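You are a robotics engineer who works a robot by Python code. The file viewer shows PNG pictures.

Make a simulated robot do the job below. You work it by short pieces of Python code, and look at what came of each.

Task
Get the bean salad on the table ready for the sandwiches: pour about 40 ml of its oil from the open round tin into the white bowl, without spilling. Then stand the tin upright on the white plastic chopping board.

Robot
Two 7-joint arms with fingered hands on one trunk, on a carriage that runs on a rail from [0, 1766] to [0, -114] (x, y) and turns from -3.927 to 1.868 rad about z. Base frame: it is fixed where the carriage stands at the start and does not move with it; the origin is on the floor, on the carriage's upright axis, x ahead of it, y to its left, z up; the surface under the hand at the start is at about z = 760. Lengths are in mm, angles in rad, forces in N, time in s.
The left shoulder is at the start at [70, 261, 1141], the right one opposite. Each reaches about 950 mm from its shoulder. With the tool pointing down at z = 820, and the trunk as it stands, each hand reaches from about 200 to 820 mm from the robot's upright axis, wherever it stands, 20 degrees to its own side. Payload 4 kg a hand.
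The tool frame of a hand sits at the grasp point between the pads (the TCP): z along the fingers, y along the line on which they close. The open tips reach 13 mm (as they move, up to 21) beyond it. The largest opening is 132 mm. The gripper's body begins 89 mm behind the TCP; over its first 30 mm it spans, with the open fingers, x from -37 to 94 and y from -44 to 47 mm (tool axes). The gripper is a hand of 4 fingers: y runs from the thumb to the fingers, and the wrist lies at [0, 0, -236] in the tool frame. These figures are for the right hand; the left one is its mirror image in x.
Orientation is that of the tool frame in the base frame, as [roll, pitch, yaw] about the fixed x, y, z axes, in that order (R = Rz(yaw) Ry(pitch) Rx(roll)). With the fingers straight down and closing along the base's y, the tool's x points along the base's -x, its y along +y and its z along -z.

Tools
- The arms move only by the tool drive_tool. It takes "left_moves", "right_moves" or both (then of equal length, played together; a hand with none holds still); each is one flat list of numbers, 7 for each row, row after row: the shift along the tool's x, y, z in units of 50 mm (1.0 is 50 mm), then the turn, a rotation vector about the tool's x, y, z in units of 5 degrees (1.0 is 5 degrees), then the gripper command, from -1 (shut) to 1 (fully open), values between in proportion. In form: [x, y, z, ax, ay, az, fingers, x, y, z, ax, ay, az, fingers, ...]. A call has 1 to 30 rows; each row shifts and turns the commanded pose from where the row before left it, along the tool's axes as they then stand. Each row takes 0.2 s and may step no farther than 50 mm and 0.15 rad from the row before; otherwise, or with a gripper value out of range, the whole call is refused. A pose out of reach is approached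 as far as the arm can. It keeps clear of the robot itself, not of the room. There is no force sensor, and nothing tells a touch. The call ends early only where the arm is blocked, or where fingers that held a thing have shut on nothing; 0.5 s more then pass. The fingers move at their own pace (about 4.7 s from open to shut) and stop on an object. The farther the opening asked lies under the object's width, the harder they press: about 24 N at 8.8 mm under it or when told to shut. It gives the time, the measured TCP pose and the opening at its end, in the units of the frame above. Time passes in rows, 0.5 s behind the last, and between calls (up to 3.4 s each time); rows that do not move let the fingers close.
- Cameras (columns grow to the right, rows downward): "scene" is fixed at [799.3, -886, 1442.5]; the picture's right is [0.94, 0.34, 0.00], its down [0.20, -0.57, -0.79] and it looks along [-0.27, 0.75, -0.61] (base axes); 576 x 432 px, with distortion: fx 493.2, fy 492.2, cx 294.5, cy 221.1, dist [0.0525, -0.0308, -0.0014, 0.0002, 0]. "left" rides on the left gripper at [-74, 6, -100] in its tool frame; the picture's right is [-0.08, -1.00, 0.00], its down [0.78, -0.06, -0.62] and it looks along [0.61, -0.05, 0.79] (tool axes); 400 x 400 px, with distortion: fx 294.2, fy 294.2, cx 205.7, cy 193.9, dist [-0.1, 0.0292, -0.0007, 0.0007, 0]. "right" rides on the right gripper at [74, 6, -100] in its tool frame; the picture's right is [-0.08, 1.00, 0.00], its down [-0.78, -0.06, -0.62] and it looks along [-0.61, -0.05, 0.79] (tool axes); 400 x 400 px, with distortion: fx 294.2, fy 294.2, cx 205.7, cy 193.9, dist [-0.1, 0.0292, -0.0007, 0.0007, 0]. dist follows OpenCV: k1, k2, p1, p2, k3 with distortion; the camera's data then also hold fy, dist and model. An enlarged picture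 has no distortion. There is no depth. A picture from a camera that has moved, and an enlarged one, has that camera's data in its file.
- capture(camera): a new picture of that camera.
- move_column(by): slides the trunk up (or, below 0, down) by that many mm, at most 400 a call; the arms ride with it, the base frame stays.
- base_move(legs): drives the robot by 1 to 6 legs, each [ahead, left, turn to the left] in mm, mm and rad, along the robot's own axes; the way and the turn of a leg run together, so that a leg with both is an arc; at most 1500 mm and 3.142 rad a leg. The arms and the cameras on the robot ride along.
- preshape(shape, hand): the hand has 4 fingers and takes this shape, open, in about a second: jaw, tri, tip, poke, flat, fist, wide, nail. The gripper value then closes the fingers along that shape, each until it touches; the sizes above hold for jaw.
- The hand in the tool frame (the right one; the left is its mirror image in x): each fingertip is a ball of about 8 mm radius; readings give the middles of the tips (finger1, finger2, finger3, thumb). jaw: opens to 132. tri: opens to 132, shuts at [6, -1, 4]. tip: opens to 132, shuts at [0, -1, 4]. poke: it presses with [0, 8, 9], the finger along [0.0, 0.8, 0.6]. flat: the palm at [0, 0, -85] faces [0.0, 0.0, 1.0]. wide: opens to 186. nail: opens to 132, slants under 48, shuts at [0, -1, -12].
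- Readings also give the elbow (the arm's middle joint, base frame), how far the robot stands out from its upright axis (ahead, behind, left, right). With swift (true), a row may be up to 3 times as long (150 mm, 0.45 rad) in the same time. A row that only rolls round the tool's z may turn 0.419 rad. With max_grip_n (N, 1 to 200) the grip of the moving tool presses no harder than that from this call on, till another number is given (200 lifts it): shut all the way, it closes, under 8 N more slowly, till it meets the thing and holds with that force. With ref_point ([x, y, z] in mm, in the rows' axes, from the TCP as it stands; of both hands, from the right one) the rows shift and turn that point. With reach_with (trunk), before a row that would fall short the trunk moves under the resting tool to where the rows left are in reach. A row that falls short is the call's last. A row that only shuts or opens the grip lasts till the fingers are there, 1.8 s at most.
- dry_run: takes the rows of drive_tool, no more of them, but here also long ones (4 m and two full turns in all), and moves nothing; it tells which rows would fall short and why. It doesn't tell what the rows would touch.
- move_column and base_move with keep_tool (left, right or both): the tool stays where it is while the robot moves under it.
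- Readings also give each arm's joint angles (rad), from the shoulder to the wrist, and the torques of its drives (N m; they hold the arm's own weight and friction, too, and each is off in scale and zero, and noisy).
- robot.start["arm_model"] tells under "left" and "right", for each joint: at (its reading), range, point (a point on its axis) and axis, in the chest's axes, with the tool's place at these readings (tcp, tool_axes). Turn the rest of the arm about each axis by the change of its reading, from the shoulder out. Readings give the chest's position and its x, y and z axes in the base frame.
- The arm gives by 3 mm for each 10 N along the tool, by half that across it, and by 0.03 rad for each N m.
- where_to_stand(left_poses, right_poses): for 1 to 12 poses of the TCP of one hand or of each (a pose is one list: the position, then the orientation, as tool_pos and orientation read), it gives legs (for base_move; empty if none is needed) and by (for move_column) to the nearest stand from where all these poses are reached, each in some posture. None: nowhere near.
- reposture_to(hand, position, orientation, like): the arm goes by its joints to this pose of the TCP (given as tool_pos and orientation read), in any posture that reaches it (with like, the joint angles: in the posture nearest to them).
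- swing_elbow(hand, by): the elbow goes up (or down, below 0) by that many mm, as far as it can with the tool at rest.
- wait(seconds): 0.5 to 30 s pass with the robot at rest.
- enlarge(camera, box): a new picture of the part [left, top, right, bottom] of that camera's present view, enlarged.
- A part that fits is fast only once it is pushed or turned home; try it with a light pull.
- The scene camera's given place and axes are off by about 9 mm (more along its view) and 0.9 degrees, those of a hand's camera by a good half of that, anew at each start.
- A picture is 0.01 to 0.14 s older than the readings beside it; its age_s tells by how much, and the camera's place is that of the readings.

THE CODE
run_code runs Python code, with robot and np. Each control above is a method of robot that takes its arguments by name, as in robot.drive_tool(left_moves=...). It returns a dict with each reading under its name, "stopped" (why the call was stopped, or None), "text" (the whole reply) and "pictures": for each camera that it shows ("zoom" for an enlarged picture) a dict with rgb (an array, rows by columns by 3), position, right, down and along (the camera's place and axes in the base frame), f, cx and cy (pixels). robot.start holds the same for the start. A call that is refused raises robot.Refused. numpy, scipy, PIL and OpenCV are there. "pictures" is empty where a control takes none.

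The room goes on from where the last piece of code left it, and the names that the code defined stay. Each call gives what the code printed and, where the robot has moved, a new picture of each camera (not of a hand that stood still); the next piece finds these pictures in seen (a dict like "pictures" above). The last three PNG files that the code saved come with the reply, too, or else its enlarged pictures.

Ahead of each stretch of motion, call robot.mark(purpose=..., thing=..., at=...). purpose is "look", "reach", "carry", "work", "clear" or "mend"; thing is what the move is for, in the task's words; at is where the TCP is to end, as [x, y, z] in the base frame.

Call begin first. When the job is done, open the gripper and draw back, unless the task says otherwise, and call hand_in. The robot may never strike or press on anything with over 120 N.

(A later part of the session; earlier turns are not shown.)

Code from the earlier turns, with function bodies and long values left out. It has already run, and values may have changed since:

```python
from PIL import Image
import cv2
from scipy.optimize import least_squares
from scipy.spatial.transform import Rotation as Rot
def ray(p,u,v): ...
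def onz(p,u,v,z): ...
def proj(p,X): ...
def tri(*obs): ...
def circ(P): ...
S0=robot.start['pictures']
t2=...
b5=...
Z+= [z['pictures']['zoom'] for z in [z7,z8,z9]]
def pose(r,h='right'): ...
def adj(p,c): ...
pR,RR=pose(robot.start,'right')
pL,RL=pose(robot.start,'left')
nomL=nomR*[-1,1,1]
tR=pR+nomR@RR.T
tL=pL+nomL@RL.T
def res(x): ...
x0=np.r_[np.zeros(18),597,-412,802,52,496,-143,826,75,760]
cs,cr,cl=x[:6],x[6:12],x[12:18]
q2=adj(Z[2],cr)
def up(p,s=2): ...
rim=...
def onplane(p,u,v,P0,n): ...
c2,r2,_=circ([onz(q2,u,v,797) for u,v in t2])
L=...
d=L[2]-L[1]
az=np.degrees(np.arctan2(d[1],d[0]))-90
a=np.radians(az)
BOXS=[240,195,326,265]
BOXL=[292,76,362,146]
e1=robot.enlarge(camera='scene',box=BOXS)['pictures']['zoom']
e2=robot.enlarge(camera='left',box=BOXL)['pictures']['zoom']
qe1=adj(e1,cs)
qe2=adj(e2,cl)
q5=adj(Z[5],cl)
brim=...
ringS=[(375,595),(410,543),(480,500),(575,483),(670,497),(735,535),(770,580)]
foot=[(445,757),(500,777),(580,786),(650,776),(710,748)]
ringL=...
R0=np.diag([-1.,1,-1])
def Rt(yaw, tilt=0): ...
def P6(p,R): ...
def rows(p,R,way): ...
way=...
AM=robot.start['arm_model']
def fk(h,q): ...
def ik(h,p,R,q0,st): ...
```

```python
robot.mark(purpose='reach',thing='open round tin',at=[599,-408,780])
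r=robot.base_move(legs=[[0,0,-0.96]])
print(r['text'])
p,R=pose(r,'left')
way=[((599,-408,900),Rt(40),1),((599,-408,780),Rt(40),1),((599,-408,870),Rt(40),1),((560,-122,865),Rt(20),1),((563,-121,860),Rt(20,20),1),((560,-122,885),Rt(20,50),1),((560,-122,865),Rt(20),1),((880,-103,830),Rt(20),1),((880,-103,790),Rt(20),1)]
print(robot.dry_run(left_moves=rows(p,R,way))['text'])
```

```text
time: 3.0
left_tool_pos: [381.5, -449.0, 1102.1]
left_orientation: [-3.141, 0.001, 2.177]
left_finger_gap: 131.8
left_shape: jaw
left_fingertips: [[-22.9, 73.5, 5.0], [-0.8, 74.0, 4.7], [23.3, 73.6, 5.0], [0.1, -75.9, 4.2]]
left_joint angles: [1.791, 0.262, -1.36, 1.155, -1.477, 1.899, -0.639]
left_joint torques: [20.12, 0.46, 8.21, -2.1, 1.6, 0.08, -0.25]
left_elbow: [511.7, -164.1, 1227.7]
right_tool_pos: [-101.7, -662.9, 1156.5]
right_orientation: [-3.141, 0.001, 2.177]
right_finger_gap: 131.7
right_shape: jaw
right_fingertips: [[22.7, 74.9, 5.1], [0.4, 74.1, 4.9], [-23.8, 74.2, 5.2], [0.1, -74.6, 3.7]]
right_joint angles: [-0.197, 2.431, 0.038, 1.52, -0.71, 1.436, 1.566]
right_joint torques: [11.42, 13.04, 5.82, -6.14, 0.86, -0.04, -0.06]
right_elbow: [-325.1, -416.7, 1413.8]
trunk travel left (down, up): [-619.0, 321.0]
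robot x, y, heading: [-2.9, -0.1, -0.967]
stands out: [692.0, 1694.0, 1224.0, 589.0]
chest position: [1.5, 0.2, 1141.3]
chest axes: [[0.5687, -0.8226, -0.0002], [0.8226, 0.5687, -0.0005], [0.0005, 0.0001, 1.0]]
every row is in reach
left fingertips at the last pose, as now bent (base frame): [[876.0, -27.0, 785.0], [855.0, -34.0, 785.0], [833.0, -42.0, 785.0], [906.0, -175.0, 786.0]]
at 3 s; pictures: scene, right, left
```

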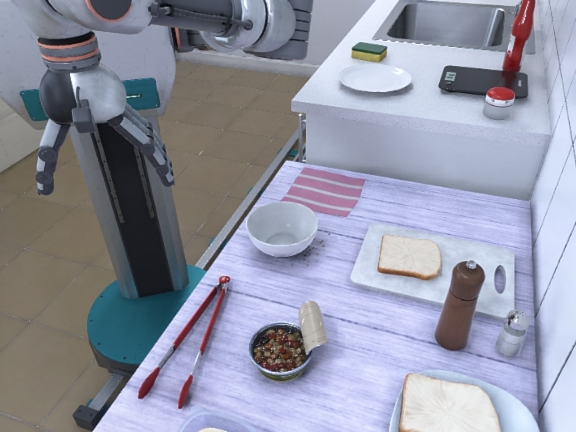

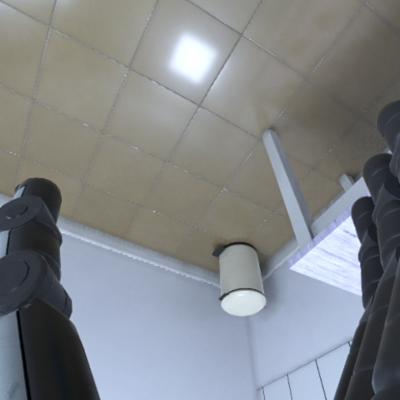

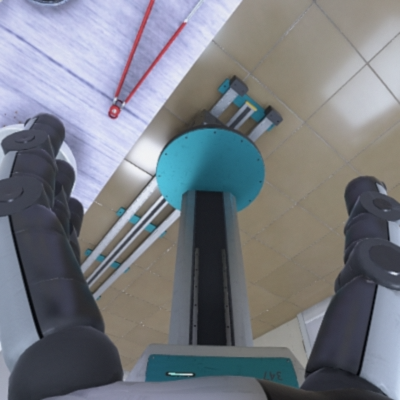

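```python
from scipy.spatial.transform import Slerp
def ease(n):
    t=np.arange(1,n+1)/n;return 0.5-0.5*np.cos(np.pi*t)
def bez(P,s):
    P=[np.array(a,float) for a in P]
    while len(P)>1:P=[(1-s)*a+s*b for a,b in zip(P,P[1:])]
    return P[0]
def path(P,Ra,Rb,n,g):
    sl=Slerp([0,1],Rot.from_matrix([Ra,Rb]))
    return [(bez(P,s),sl(min(s,1)).as_matrix(),g) for s in ease(n)]
pic1=seen['left'];sc1=seen['scene'];r1=r
p,R=pose(r,'left')
w=path([p,(585,-410,1000),(599,-408,865)],R,Rt(40),18,1)
r=robot.drive_tool(left_moves=rows(p,R,w))
def show(r):
    p,R=pose(r,'left');print(r['time'],r['stopped'],p,r['left_orientation'],r['left_finger_gap'],r['left_joint angles'],r['left_fingertips'],r['left_joint torques'])
show(r)
pic2=r['pictures']['left'];r2=r
Image.fromarray(up(pic2,2.5)).save('a.png')
zs=robot.enlarge(camera='scene',box=[200,230,370,390])['pictures']['zoom'];Image.fromarray(up(zs)).save('b.png')
```

```text
6.9 None [ 597.  -408.4  864.9] [3.137, 0.0, -2.449] 131.8 [1.536, 0.579, -1.63, 1.051, -1.553, 1.491, 0.56] [[-22.9, 73.5, 5.0], [-0.8, 74.0, 4.7], [23.3, 73.6, 5.0], [0.1, -75.9, 4.2]] [21.99, 0.27, 7.25, -2.35, 1.59, 0.16, -0.38]
Traceback (most recent call last):
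  File "code12", line 19, in <module>
    pic2=r['pictures']['left'];r2=r
         ~~~~~~~~~~~~~^^^^^^^^
KeyError: 'left'
at 7 s; pictures: scene, left
```

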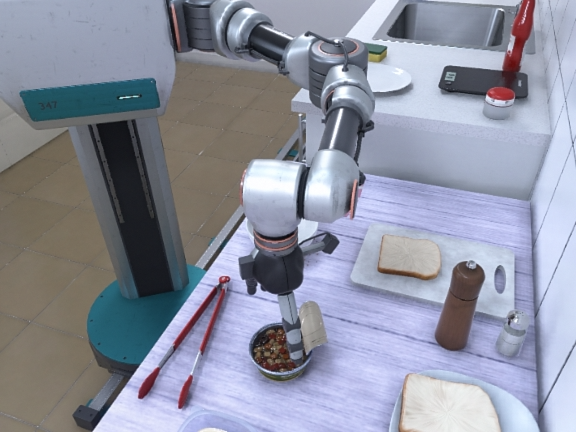

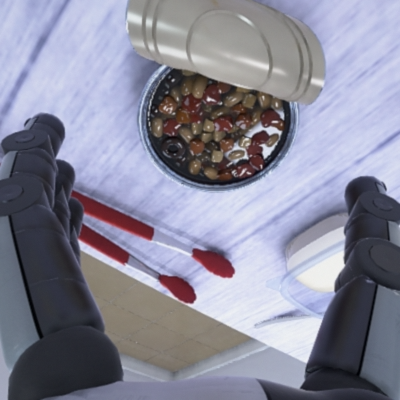

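```python
pic2=seen['left'];r2=r
p,R=pose(r,'left')
print((pic2['position']-p)@R,pic2['right']@R,pic2['down']@R,pic2['along']@R)
print((S0['left']['position']-pL)@RL,(pic1['position']-pose(r1,'left')[0])@pose(r1,'left')[1])
Image.fromarray(up(pic2,2.5)).save('a.png')
zs=robot.enlarge(camera='scene',box=[200,230,370,390])['pictures']['zoom'];Image.fromarray(up(zs)).save('b.png')
print('tips pred left',proj(pic2,p+nomL@R.T)*2.5)
print('tips pred scene',proj(adj(zs,cs),p+nomL@R.T)*2)
p1,R1=pose(r1,'left');print(proj(adj(sc1,cs),p1+nomL@R1.T)*4)
Image.fromarray(up(sc1,4)[:900,:900]).save('c.png')
```

```text
[ -72.68    3.96 -100.08] [-0.08 -1.    0.  ] [ 0.78 -0.06 -0.62] [ 0.62 -0.05  0.79]
[ -74.5    3.1 -100.9] [ -75.88    4.11 -100.13]
tips pred left [[ 44.08 290.74]
 [ 82.75 414.26]
 [115.57 514.31]
 [920.47 472.09]]
tips pred scene [[529.99 289.64]
 [458.72 308.32]
 [386.37 327.27]
 [626.82 689.88]]
[[668.89 721.55]
 [664.31 685.32]
 [659.94 650.92]
 [179.87 748.25]]
at 7 s; pictures: a.png, b.png, c.png
```

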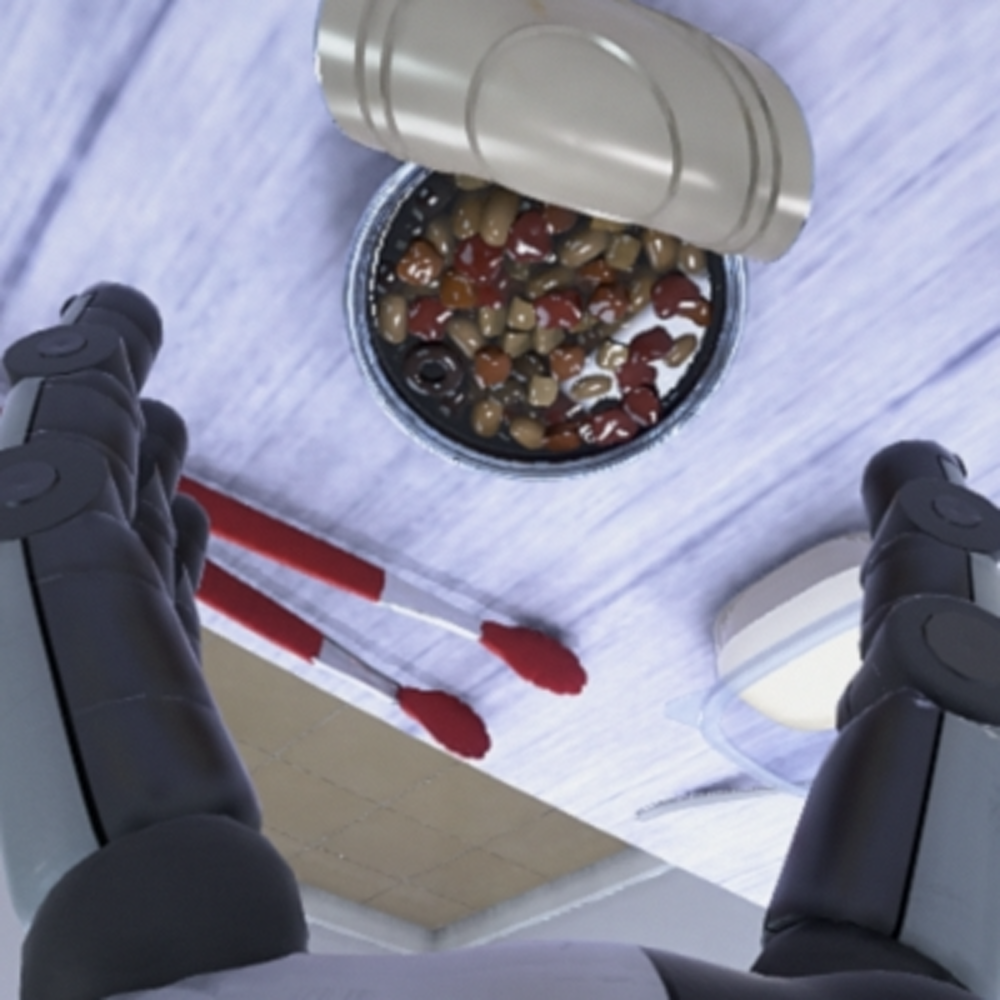

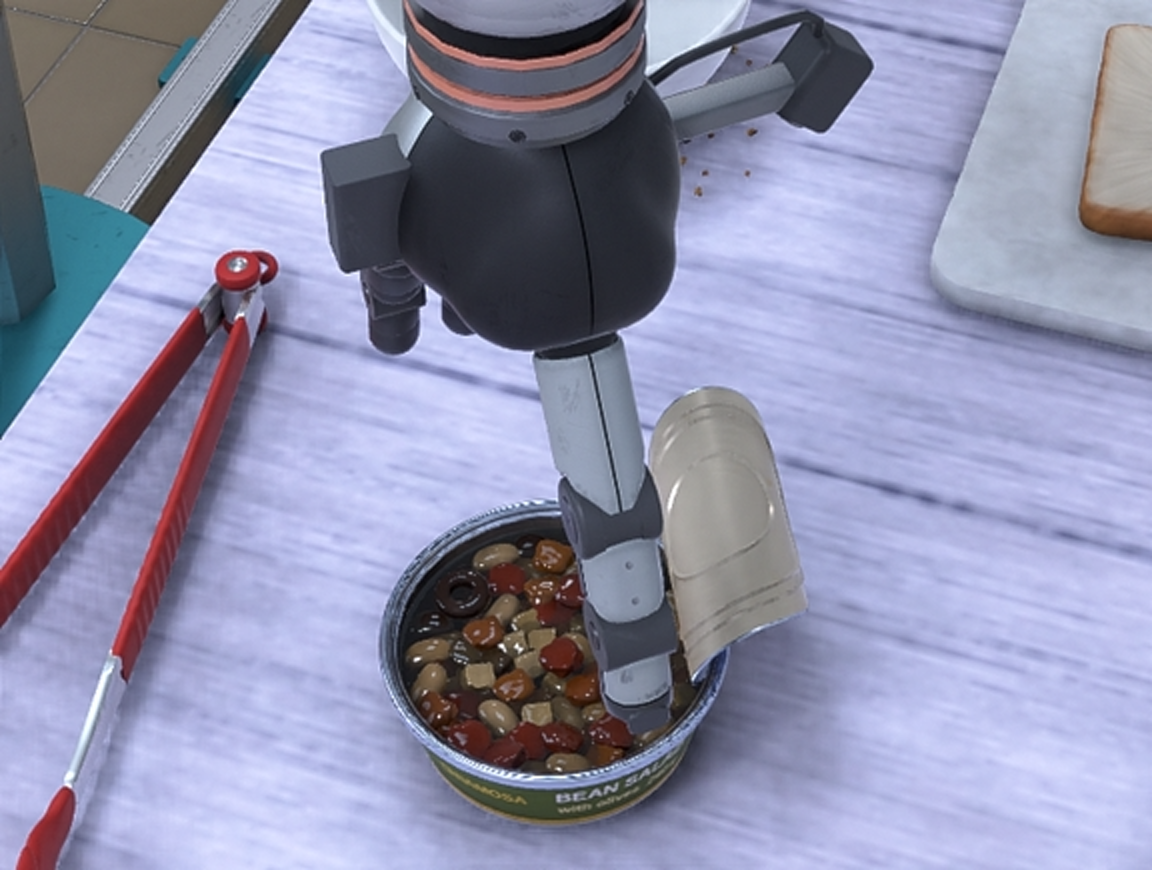

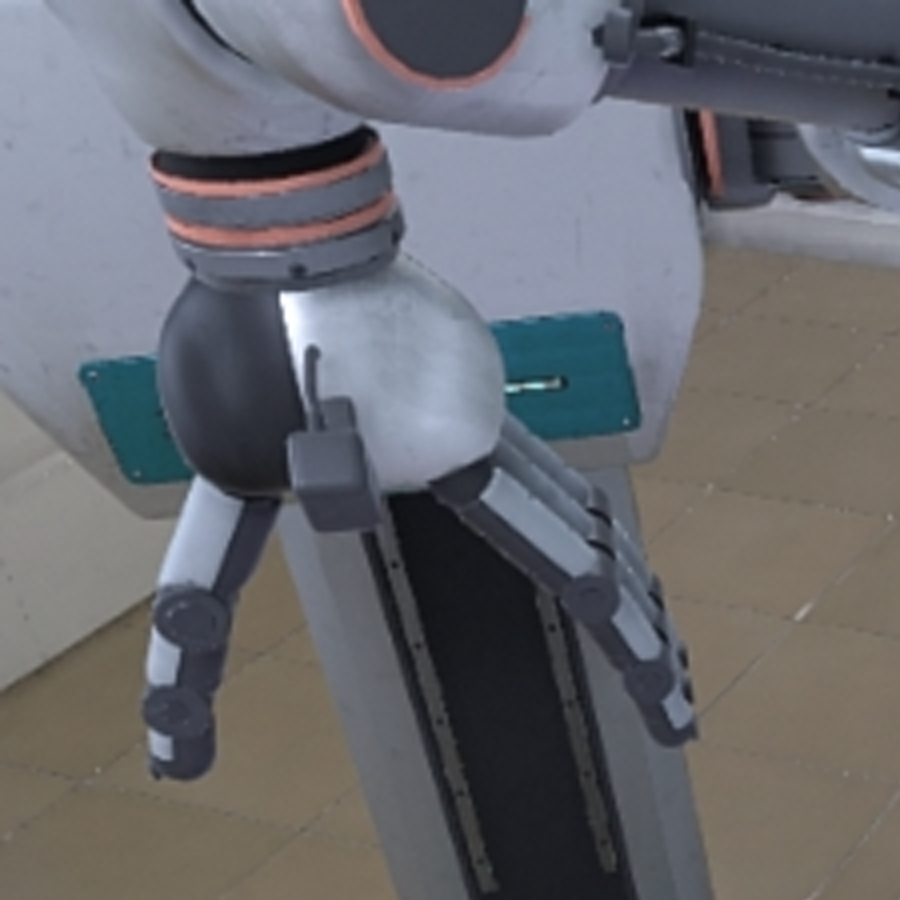

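```python
def adjc(p,c):  # correction in the camera's own axes
    A=np.array([p['right'],p['down'],p['along']]).T
    return adj(p,np.r_[A@c[:3],A@c[3:]])
tl=np.array([(402,163),(362,220),(345,290),(352,350),(385,410),(440,457),(500,478),(550,483),(610,473),(680,430),(730,365),(749,300)])/2.5
p2_,R2_=pose(r2,'left');p2_=np.array([598.3,-408.2,865])
rimS=np.array(rim)/2;brimS=np.array(brim)/2
def res(x):
    cs,cr,cl=x[:6],x[6:12],x[12:18];tin=x[18:22];bw=x[22:26];zt=x[26]
    sg=np.array([1,1,2.])
    r=[cs[:3]/6/sg,cs[3:]/0.011,cr[:3]/3.5/sg,cr[3:]/0.006,cl[:3]/3.5/sg,cl[3:]/0.006,[(zt-760)/4,(tin[2]-zt-35)/1.5,(bw[2]-zt-68)/1.5]]
    r.append(((proj(adjc(Z[7],cs),tR)-[(313,262),(348,268),(385,274),(199,406)])/3).ravel())
    r.append(((proj(adjc(Z[9],cs),tL[[0,1,3]])-[(307,221),(263,217),(183,327)])/3).ravel())
    r.append(((proj(adjc(zs,cs),(p2_+nomL@R2_.T)[[2,3]])*2-[(394,329),(638,698)])/4).ravel())
    r.append(((proj(adjc(sc1,cs),(p1+nomL@R1.T)[[0,3]])*4-[(670,722),(185,751)])/4).ravel())
    r.append(((proj(adjc(pic2,cl),p2_+nomL@R2_.T)*2.5-[(116,328),(147,440),(172,530),(908,486)])/5).ravel())
    for p,c,pts,o in((Z[10],cs,rimS,tin),(Z[2],cr,t2,tin),(pic2,cl,tl,tin),(e1,cs,brimS,bw),(Z[5],cl,b5,bw)):
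        q=adjc(p,c);P=np.array([onz(q,u,v,o[2]) for u,v in pts])
        r.append((np.linalg.norm(P[:,:2]-o[:2],axis=1)-o[3])/1.5)
    for a,b,zz,s in [((adjc(S0['scene'],cs),347.5,217),(adjc(S0['left'],cl),244.5,35),1,1.5),((adjc(S0['scene'],cs),365,180),(adjc(S0['left'],cl),124,23),1,1.5),
                   ((adjc(S0['scene'],cs),180,408),(adjc(S0['right'],cr),144,40),5,2.5),((adjc(Z[4],cs),380,171),(adjc(Z[8],cr),196,360),None,1)]:
        X,e=tri(a,b);r.append([e[0]/s])
        if zz is not None:r.append([(X[2]-zt-zz)/4])
    return np.concatenate(r)
sol=least_squares(res,x0,x_scale=np.r_[([1]*3+[.002]*3)*3,[1]*9])
x=sol.x;CS,CR,CL=x[:6],x[6:12],x[12:18]
for c in(CS,CR,CL):print(c[:3],np.degrees(c[3:]))
print(x[18:],sol.cost)
ql=adjc(pic2,CL);q2=adjc(Z[2],CR);q6=adjc(Z[6],CS)
print(proj(ql,p2_+nomL@R2_.T)*2.5)
for z in (x[20]-3,x[20],x[20]+3):print(z,circ([onz(ql,u,v,z) for u,v in tl]))
print('olive',tri((ql,433/2.5,373/2.5),(q2,184,101),(q6,175,212)))
print('lid centre',tri((ql,575/2.5,122/2.5),(q2,247,286),(q6,406,145)))
for z in(815,825,835):
    L=np.array([onz(ql,u/2.5,v/2.5,z) for u,v in[(316,60),(345,132),(775,262),(812,190)]]);print(z,((L-np.r_[x[18:20],0])@R2_)[:,:2].tolist())
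```

```text
[-2.22 -9.48 -1.26] [-0.4  -0.16  0.42]
[-0.16  1.33  0.96] [-0.14 -0.08  0.2 ]
[ -3.77  -4.05 -13.9 ] [-0.08 -0.13  0.28]
[ 601.06 -411.97  798.09   52.66  502.71 -142.55  830.4    74.74  762.94] 17.962511083909764
[[116.36 329.32]
 [145.91 438.38]
 [171.34 528.11]
 [908.6  486.58]]
795.0919281318032 (array([ 599.61, -413.48]), np.float64(53.14837406136391), np.float64(0.4056702620695524))
798.0919281318032 (array([ 600.57, -412.38]), np.float64(52.25443557961691), np.float64(0.39884701931629857))
801.0919281318032 (array([ 601.52, -411.29]), np.float64(51.3604970978728), np.float64(0.39202377656301823))
olive (array([ 566.94, -402.33,  793.16]), [np.float64(0.3300708604786601), np.float64(0.16105724089669837), np.float64(0.40191428428253295)])
lid centre (array([ 641.87, -376.65,  827.08]), [np.float64(0.7269762232390811), np.float64(0.7234451214070033), np.float64(0.6408645418999648)])
815 [[-60.30790396931178, 54.80145477666372], [-47.16322529429761, 49.7933914349321], [-26.861152413779372, -44.936561365284525], [-43.330991186612934, -48.52643975579413]]
825 [[-61.75746209772955, 52.47523754751581], [-49.44233908731326, 47.78323117579566], [-30.421522293573858, -40.9683503842107], [-45.851955814532374, -44.331672916818306]]
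835 [[-63.20702022614733, 50.149020318367896], [-51.721452880328876, 45.77307091665918], [-33.98189217336827, -37.00013940313696], [-48.372920442451985, -40.13690607784247]]
at 7 s; pictures: none, as the robot has not moved
```

```python
cp,cR=np.array([598.3,-408.2,865]),Rt(40)   # best estimate of the commanded pose
def go(w,**k):
    global cp,cR,r
    r=robot.drive_tool(left_moves=rows(cp,cR,w),**k);cp,cR=np.array(w[-1][0],float),w[-1][1];show(r);return r
G=np.array([600.2,-411.7,791])
w=path([cp,(600.2,-411.7,845),G],cR,Rt(38),7,0.9)
w+=[(G,Rt(38),0.9),(G,Rt(38),-1),(G,Rt(38),-1)]
go(w,max_grip_n=14)
zs2=robot.enlarge(camera='scene',box=[225,285,345,395])['pictures']['zoom'];Image.fromarray(up(zs2)).save('b.png')
pic3=robot.capture(camera='left')['pictures']['left'];Image.fromarray(up(pic3,2.5)).save('a.png')
```

```text
11.6 None [ 599.9 -411.4  791.6] [3.139, -0.002, -2.48] 85.6 [1.426, 0.55, -1.646, 0.984, -1.588, 1.377, 0.499] [[-23.3, 46.9, 6.8], [0.5, 53.0, 5.8], [22.8, 48.9, 5.7], [0.7, -53.8, 4.2]] [21.99, 0.56, 7.23, -2.13, 1.76, 0.33, -0.23]
at 12 s; pictures: scene, left, b.png, a.png
```

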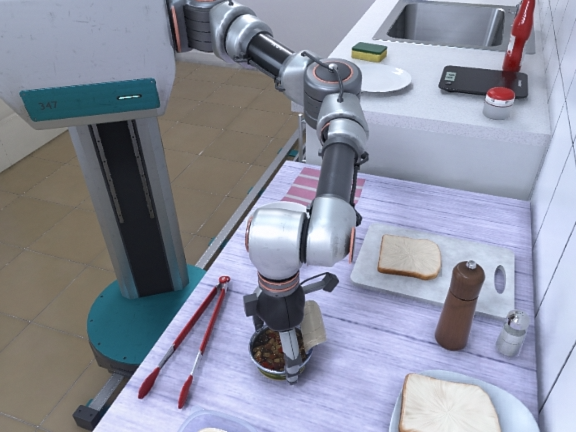

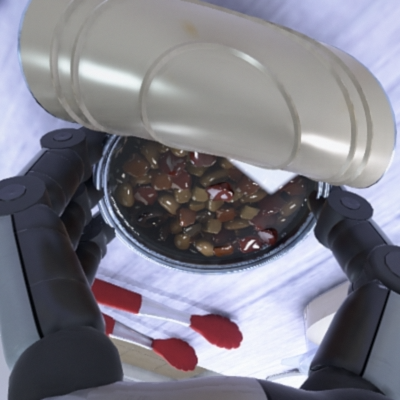

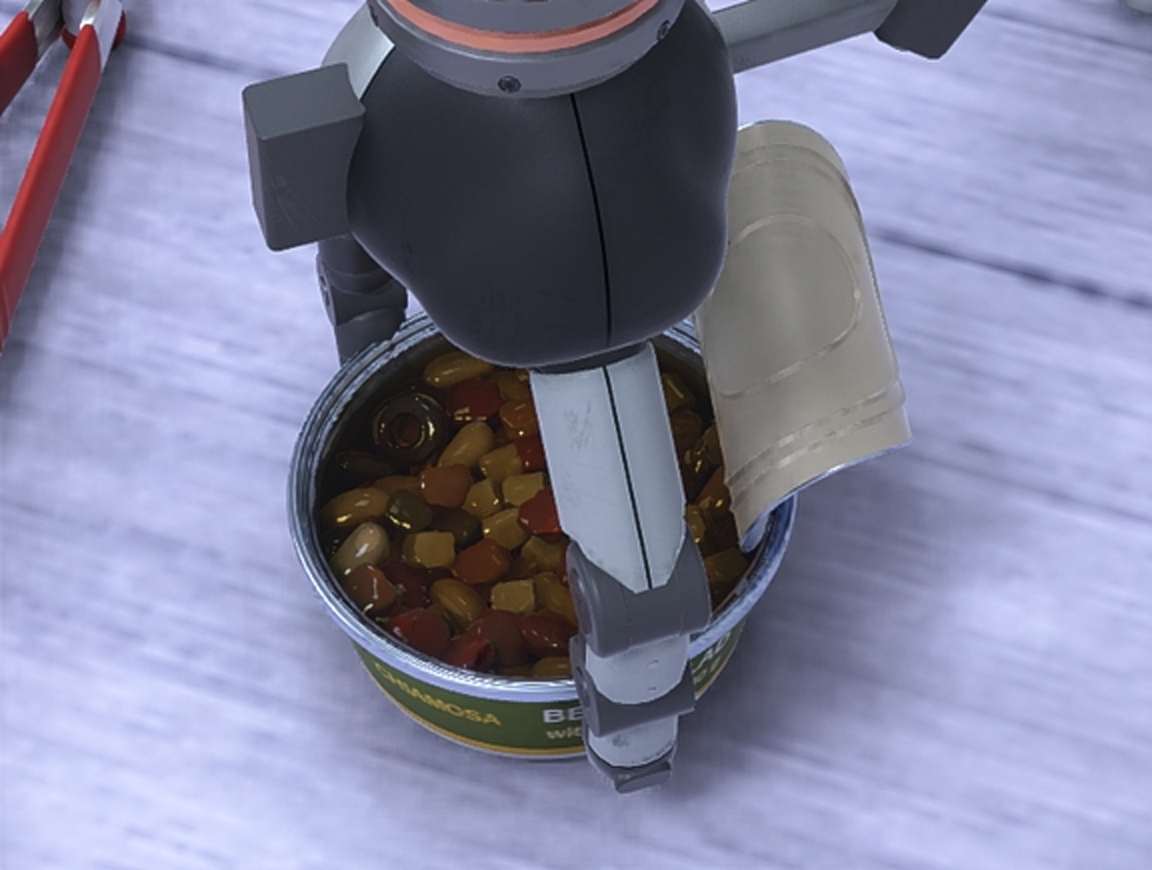

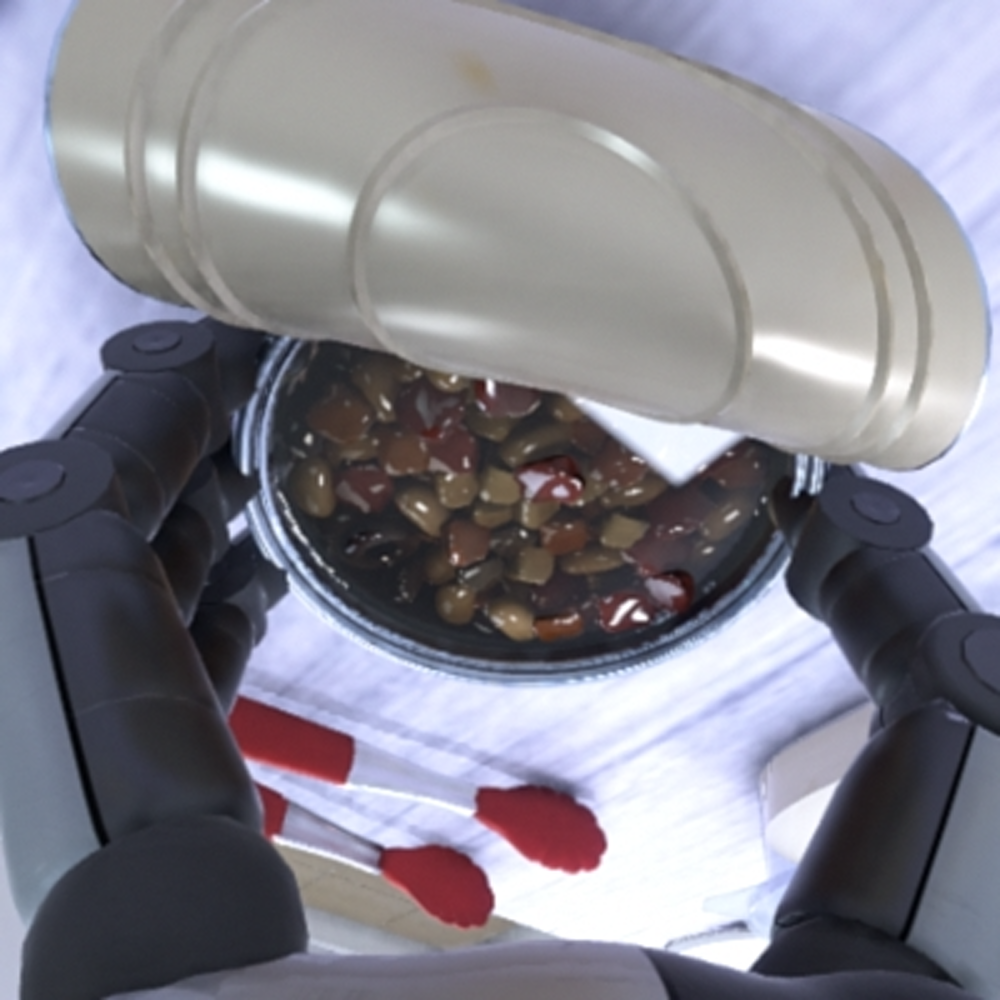

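```python
zz=robot.enlarge(camera='scene',box=[243,315,323,385])['pictures']['zoom'];Image.fromarray(up(zz)).save('a.png')
zl3=robot.enlarge(camera='left',box=[85,80,345,340])['pictures']['zoom'];Image.fromarray(up(zl3,2.5)).save('b.png')
Image.fromarray(((up(zz).astype(int)+up(Z[10]))//2).astype(np.uint8)).save('c.png')
```

```text
at 12 s; pictures: a.png, b.png, c.png
```

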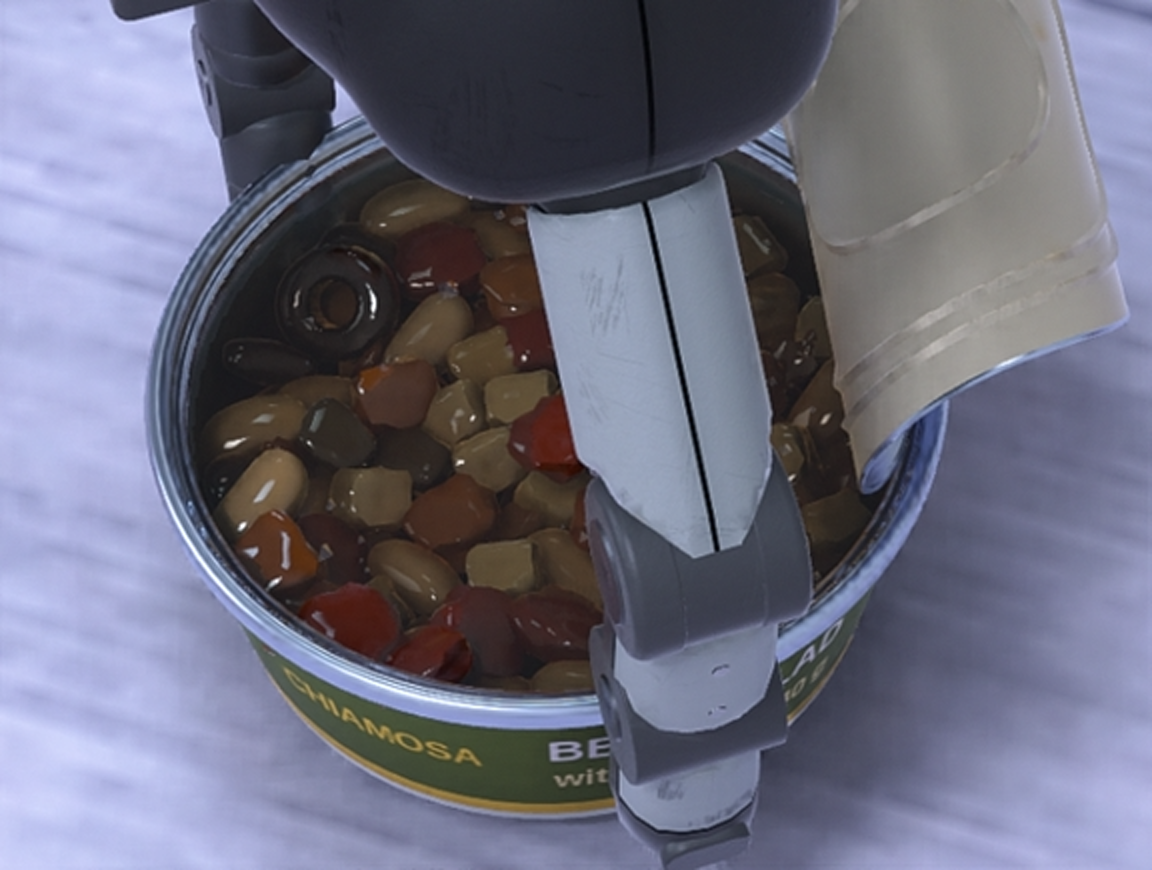

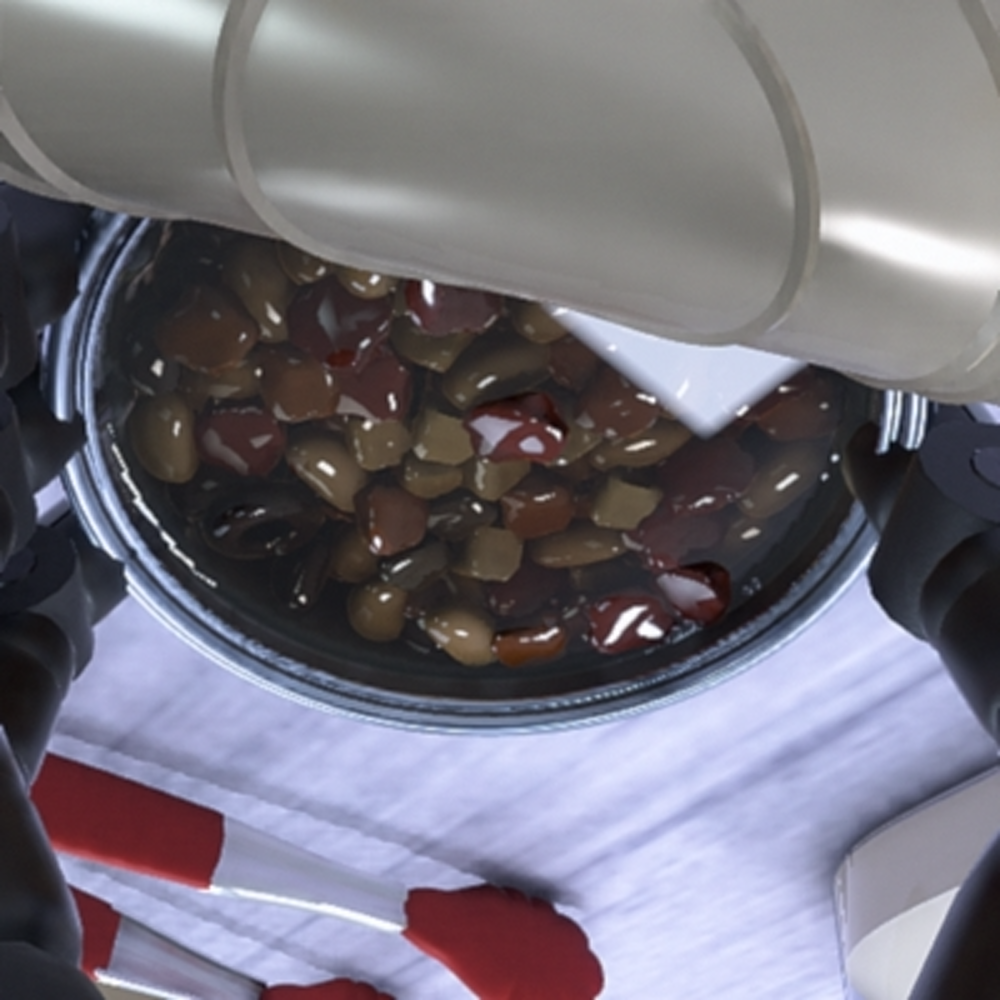

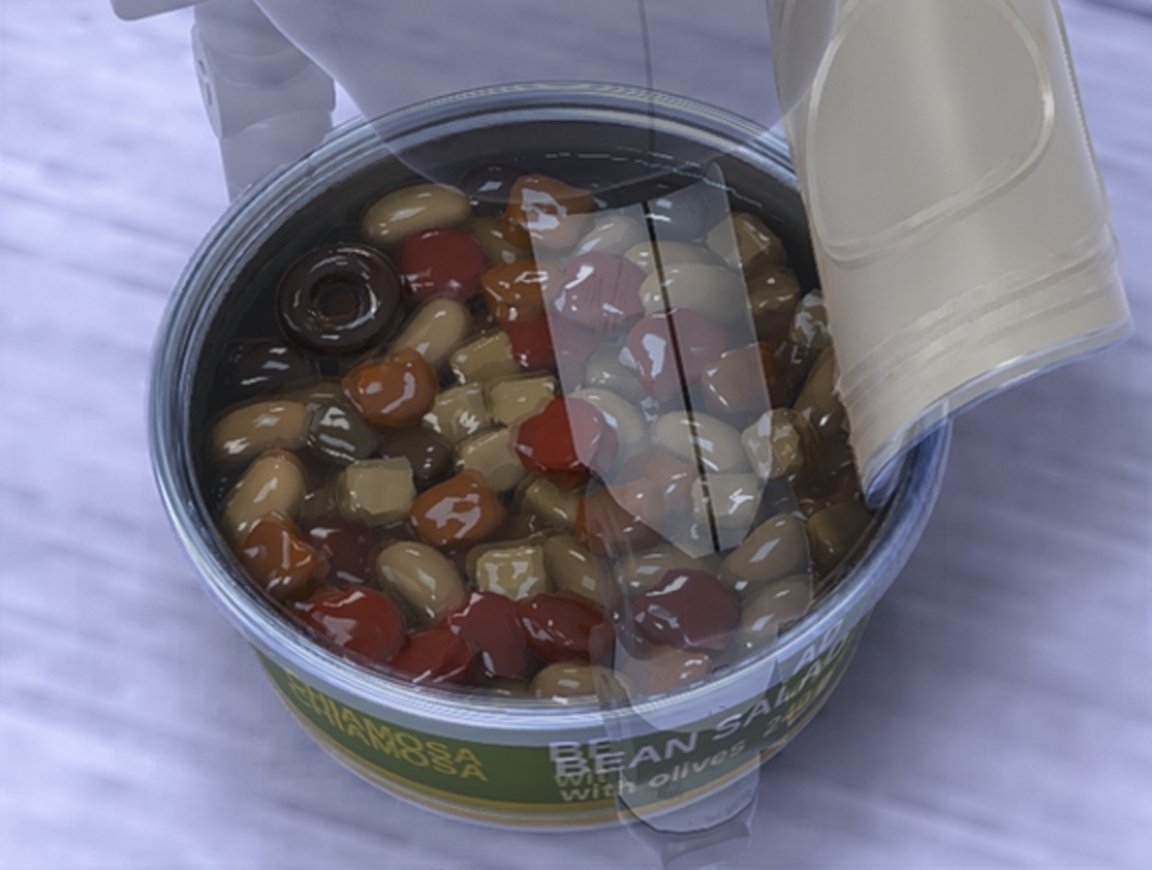

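```python
go([(cp,cR,-1)]*2,max_grip_n=7)
zz=robot.enlarge(camera='scene',box=[243,315,323,385])['pictures']['zoom'];Image.fromarray(up(zz)).save('a.png')
BOXT=[85,80,345,340]
zl4=robot.enlarge(camera='left',box=BOXT)['pictures']['zoom'];Image.fromarray(up(zl4,2.5)).save('b.png')
Image.fromarray(((up(zz).astype(int)+up(Z[10]))//2).astype(np.uint8)).save('c.png')
```

```text
12.8 None [ 599.9 -411.3  791.1] [3.141, -0.002, -2.48] 84.2 [1.426, 0.55, -1.646, 0.984, -1.588, 1.375, 0.501] [[-23.1, 47.0, 4.8], [-0.4, 52.7, 4.8], [23.6, 48.3, 5.2], [-0.1, -55.6, 2.9]] [22.79, 1.23, 7.66, -1.53, 1.72, 0.09, -0.22]
at 13 s; pictures: scene, a.png, b.png, c.png
```

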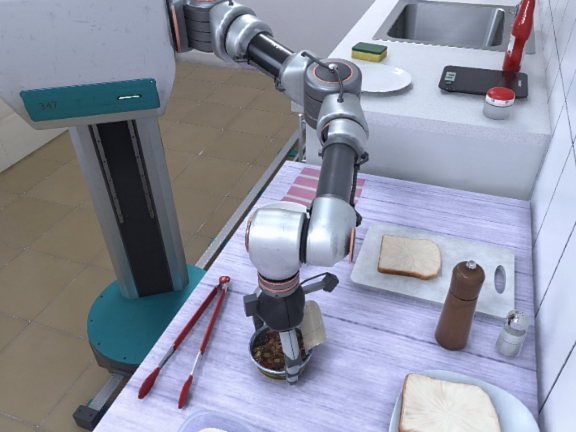

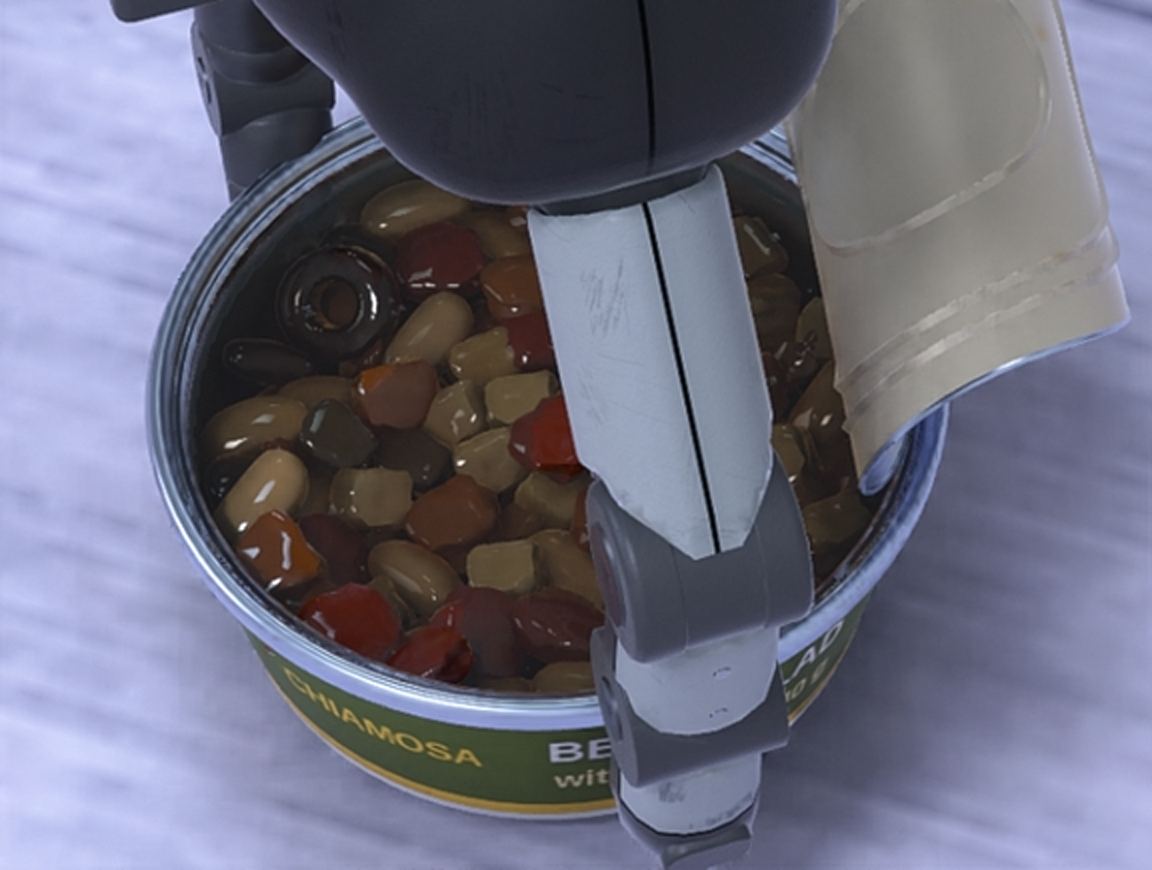

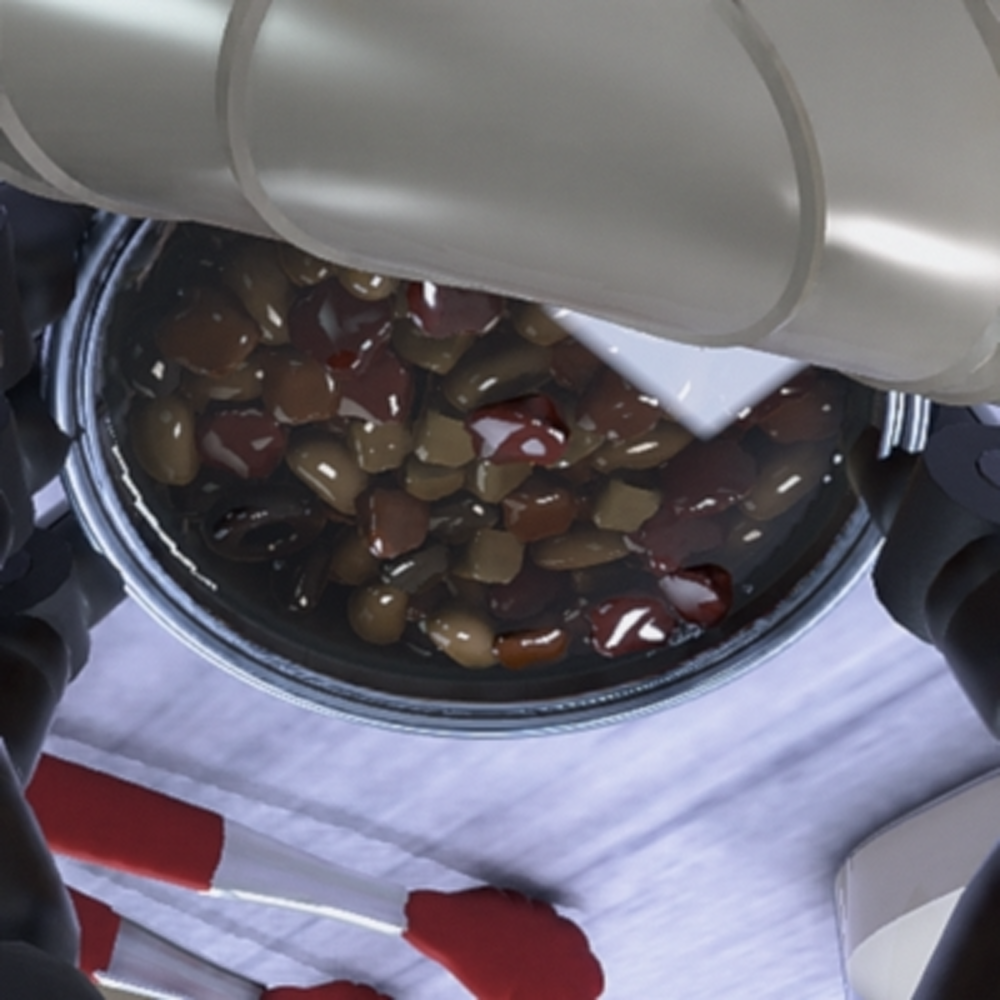

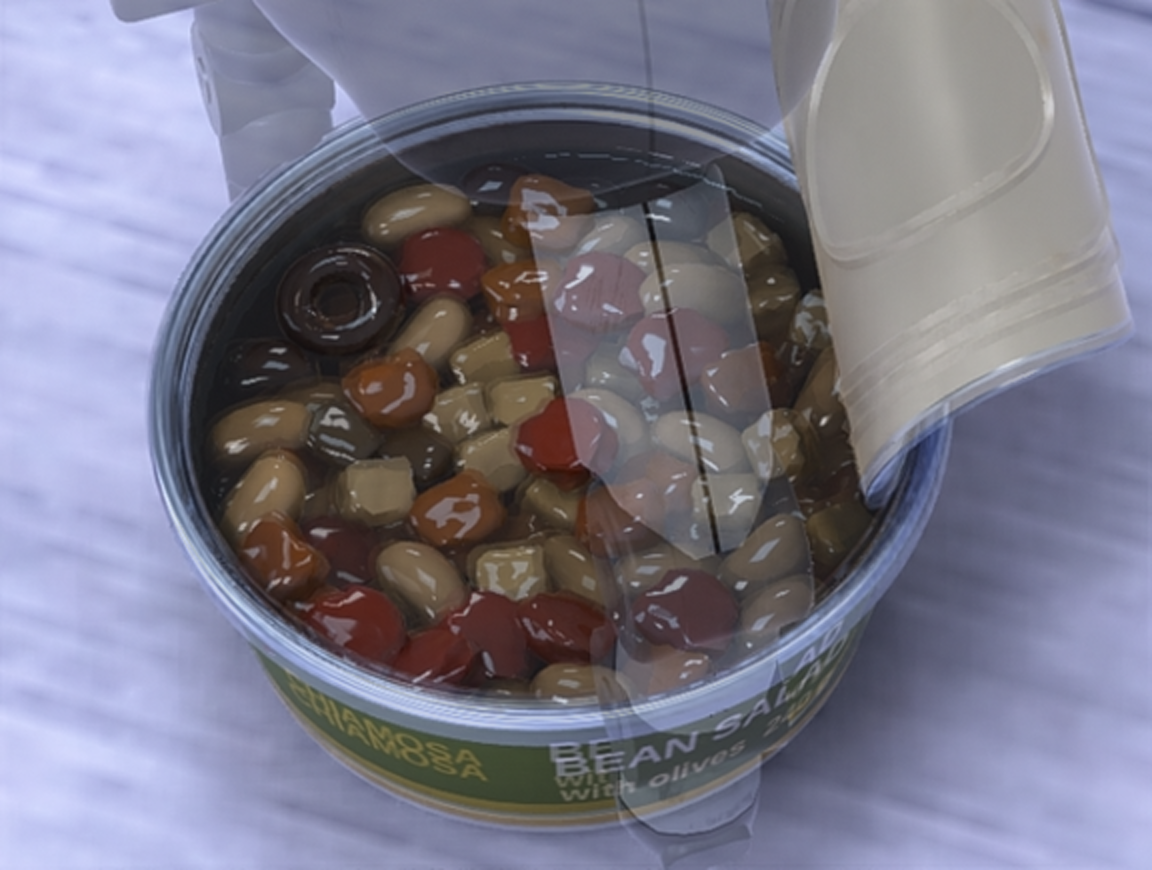

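```python
rimS2=np.array([(146,400),(165,300),(225,207),(345,125),(157,480),(190,555),(270,648),(400,710),(540,732),(590,730),(790,662),(880,580),(935,490),(948,410)])/2
rimL2=np.array([(43,370),(62,480),(130,597),(200,655),(300,708),(400,734),(500,740),(600,729),(700,694),(800,632),(870,562),(932,420),(70,275)])/2.5
def fitrim(obs,x0,Rfix=None):
    def f(x):
        n=np.array([x[3],x[4],1.]);n/=np.linalg.norm(n);o=[]
        for q,pts in obs:
            o+=[np.linalg.norm(onplane(q,u,v,x[:3],n)-x[:3])-(x[5] if Rfix is None else Rfix) for u,v in pts]
        return np.array(o)
    s=least_squares(f,x0);return s.x,s.fun
xx,ff=fitrim([(adjc(Z[10],CS),rimS),(adjc(pic2,CL),tl)],[600,-412,798,0,0,52.5]);print('before',xx[:3],np.degrees(xx[3:5]),xx[5],ff.std())
xx,ff=fitrim([(adjc(zz,CS),rimS2),(adjc(zl4,CL),rimL2)],[600,-412,798,0,0,52.5]);print('now',xx[:3],np.degrees(xx[3:5]),xx[5],ff.std())
print(circ([onz(adjc(zz,CS),u,v,798) for u,v in rimS2]),circ([onz(adjc(Z[10],CS),u,v,798) for u,v in rimS]))
zq=robot.enlarge(camera='scene',box=[240,295,335,385])['pictures']['zoom']
A=cv2.cvtColor(up(zq),cv2.COLOR_RGB2GRAY);B=cv2.cvtColor(up(Z[6]),cv2.COLOR_RGB2GRAY)
Image.fromarray(np.dstack([A,B,B])).save('c.png')
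```

```text
before [ 601.39 -412.27  798.39] [ 1.72 -0.67] 52.29735215053673 0.3119962694890349
now [ 599.94 -410.7   797.75] [1.54 0.81] 52.31488983794732 0.24790638515233918
(array([ 600.1 , -410.46]), np.float64(52.48257035456504), np.float64(0.32493493972066445)) (array([ 601.23, -411.78]), np.float64(52.90429422517194), np.float64(0.4774524098108203))
at 13 s; pictures: c.png
```

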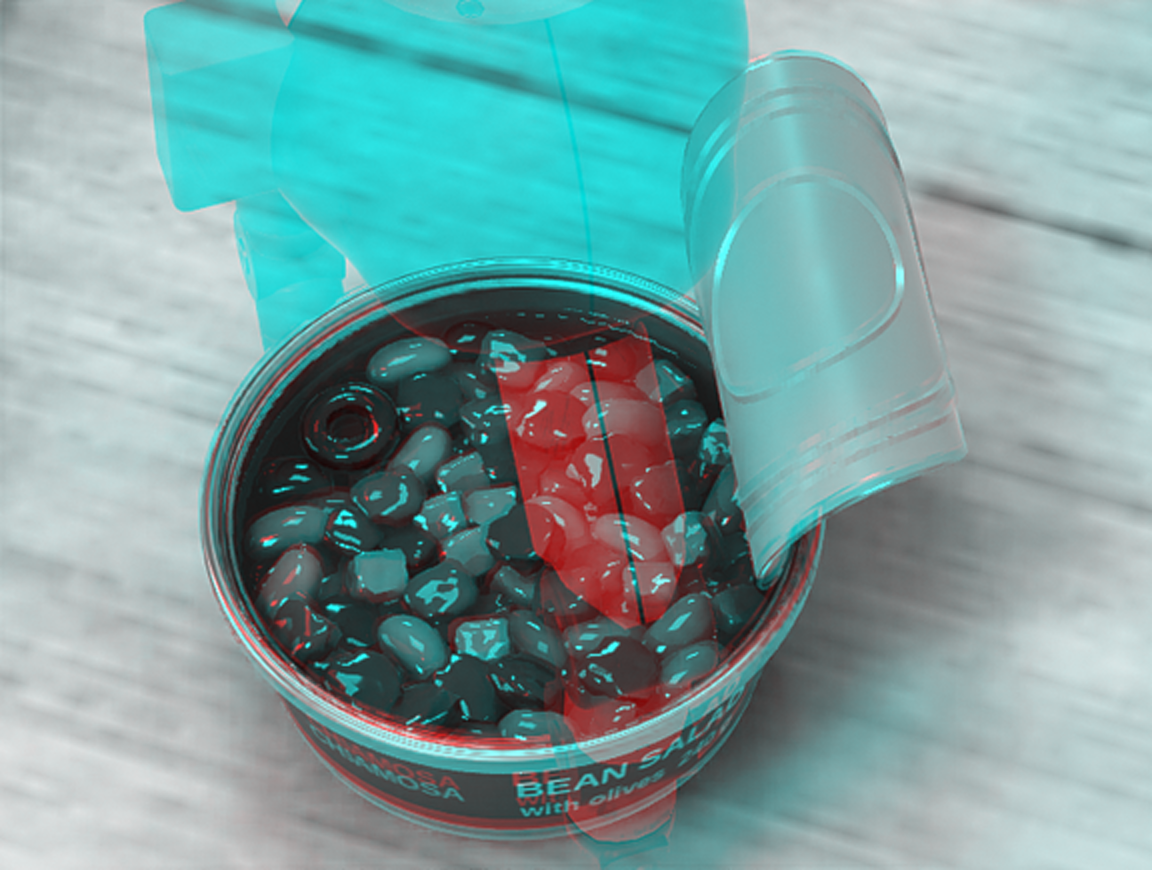

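```python
RX=Rot.from_euler('x',-1.4,degrees=True).as_matrix()
LIP=np.array([50,0,-7.])
def tcp_for(lip,R):return np.array(lip,float)-R@LIP
Rp=Rt(20)@RX;Pp=tcp_for((510,-140,879),Rp)
robot.mark(purpose='carry',thing='open round tin',at=[float(v) for v in Pp])
w=path([cp,cp+[0,0,25],cp+[-1,8,40]],cR,Rt(37)@RX,8,-1)
go(w,max_grip_n=10)
zl5=robot.enlarge(camera='left',box=BOXT)['pictures']['zoom'];Image.fromarray(up(zl5,2.5)).save('b.png')
zs2=robot.enlarge(camera='scene',box=[215,270,355,395])['pictures']['zoom'];Image.fromarray(up(zs2)).save('a.png')
```

```text
14.7 None [ 599.9 -404.   830.1] [3.12, 0.001, -2.497] 84.2 [1.484, 0.572, -1.635, 1.026, -1.569, 1.457, 0.497] [[-22.8, 48.0, 4.7], [-0.4, 52.7, 4.8], [23.6, 48.3, 5.2], [-0.1, -55.6, 2.9]] [22.69, -0.04, 7.89, -1.67, 1.86, 0.34, -0.24]
at 15 s; pictures: scene, left, b.png, a.png
```

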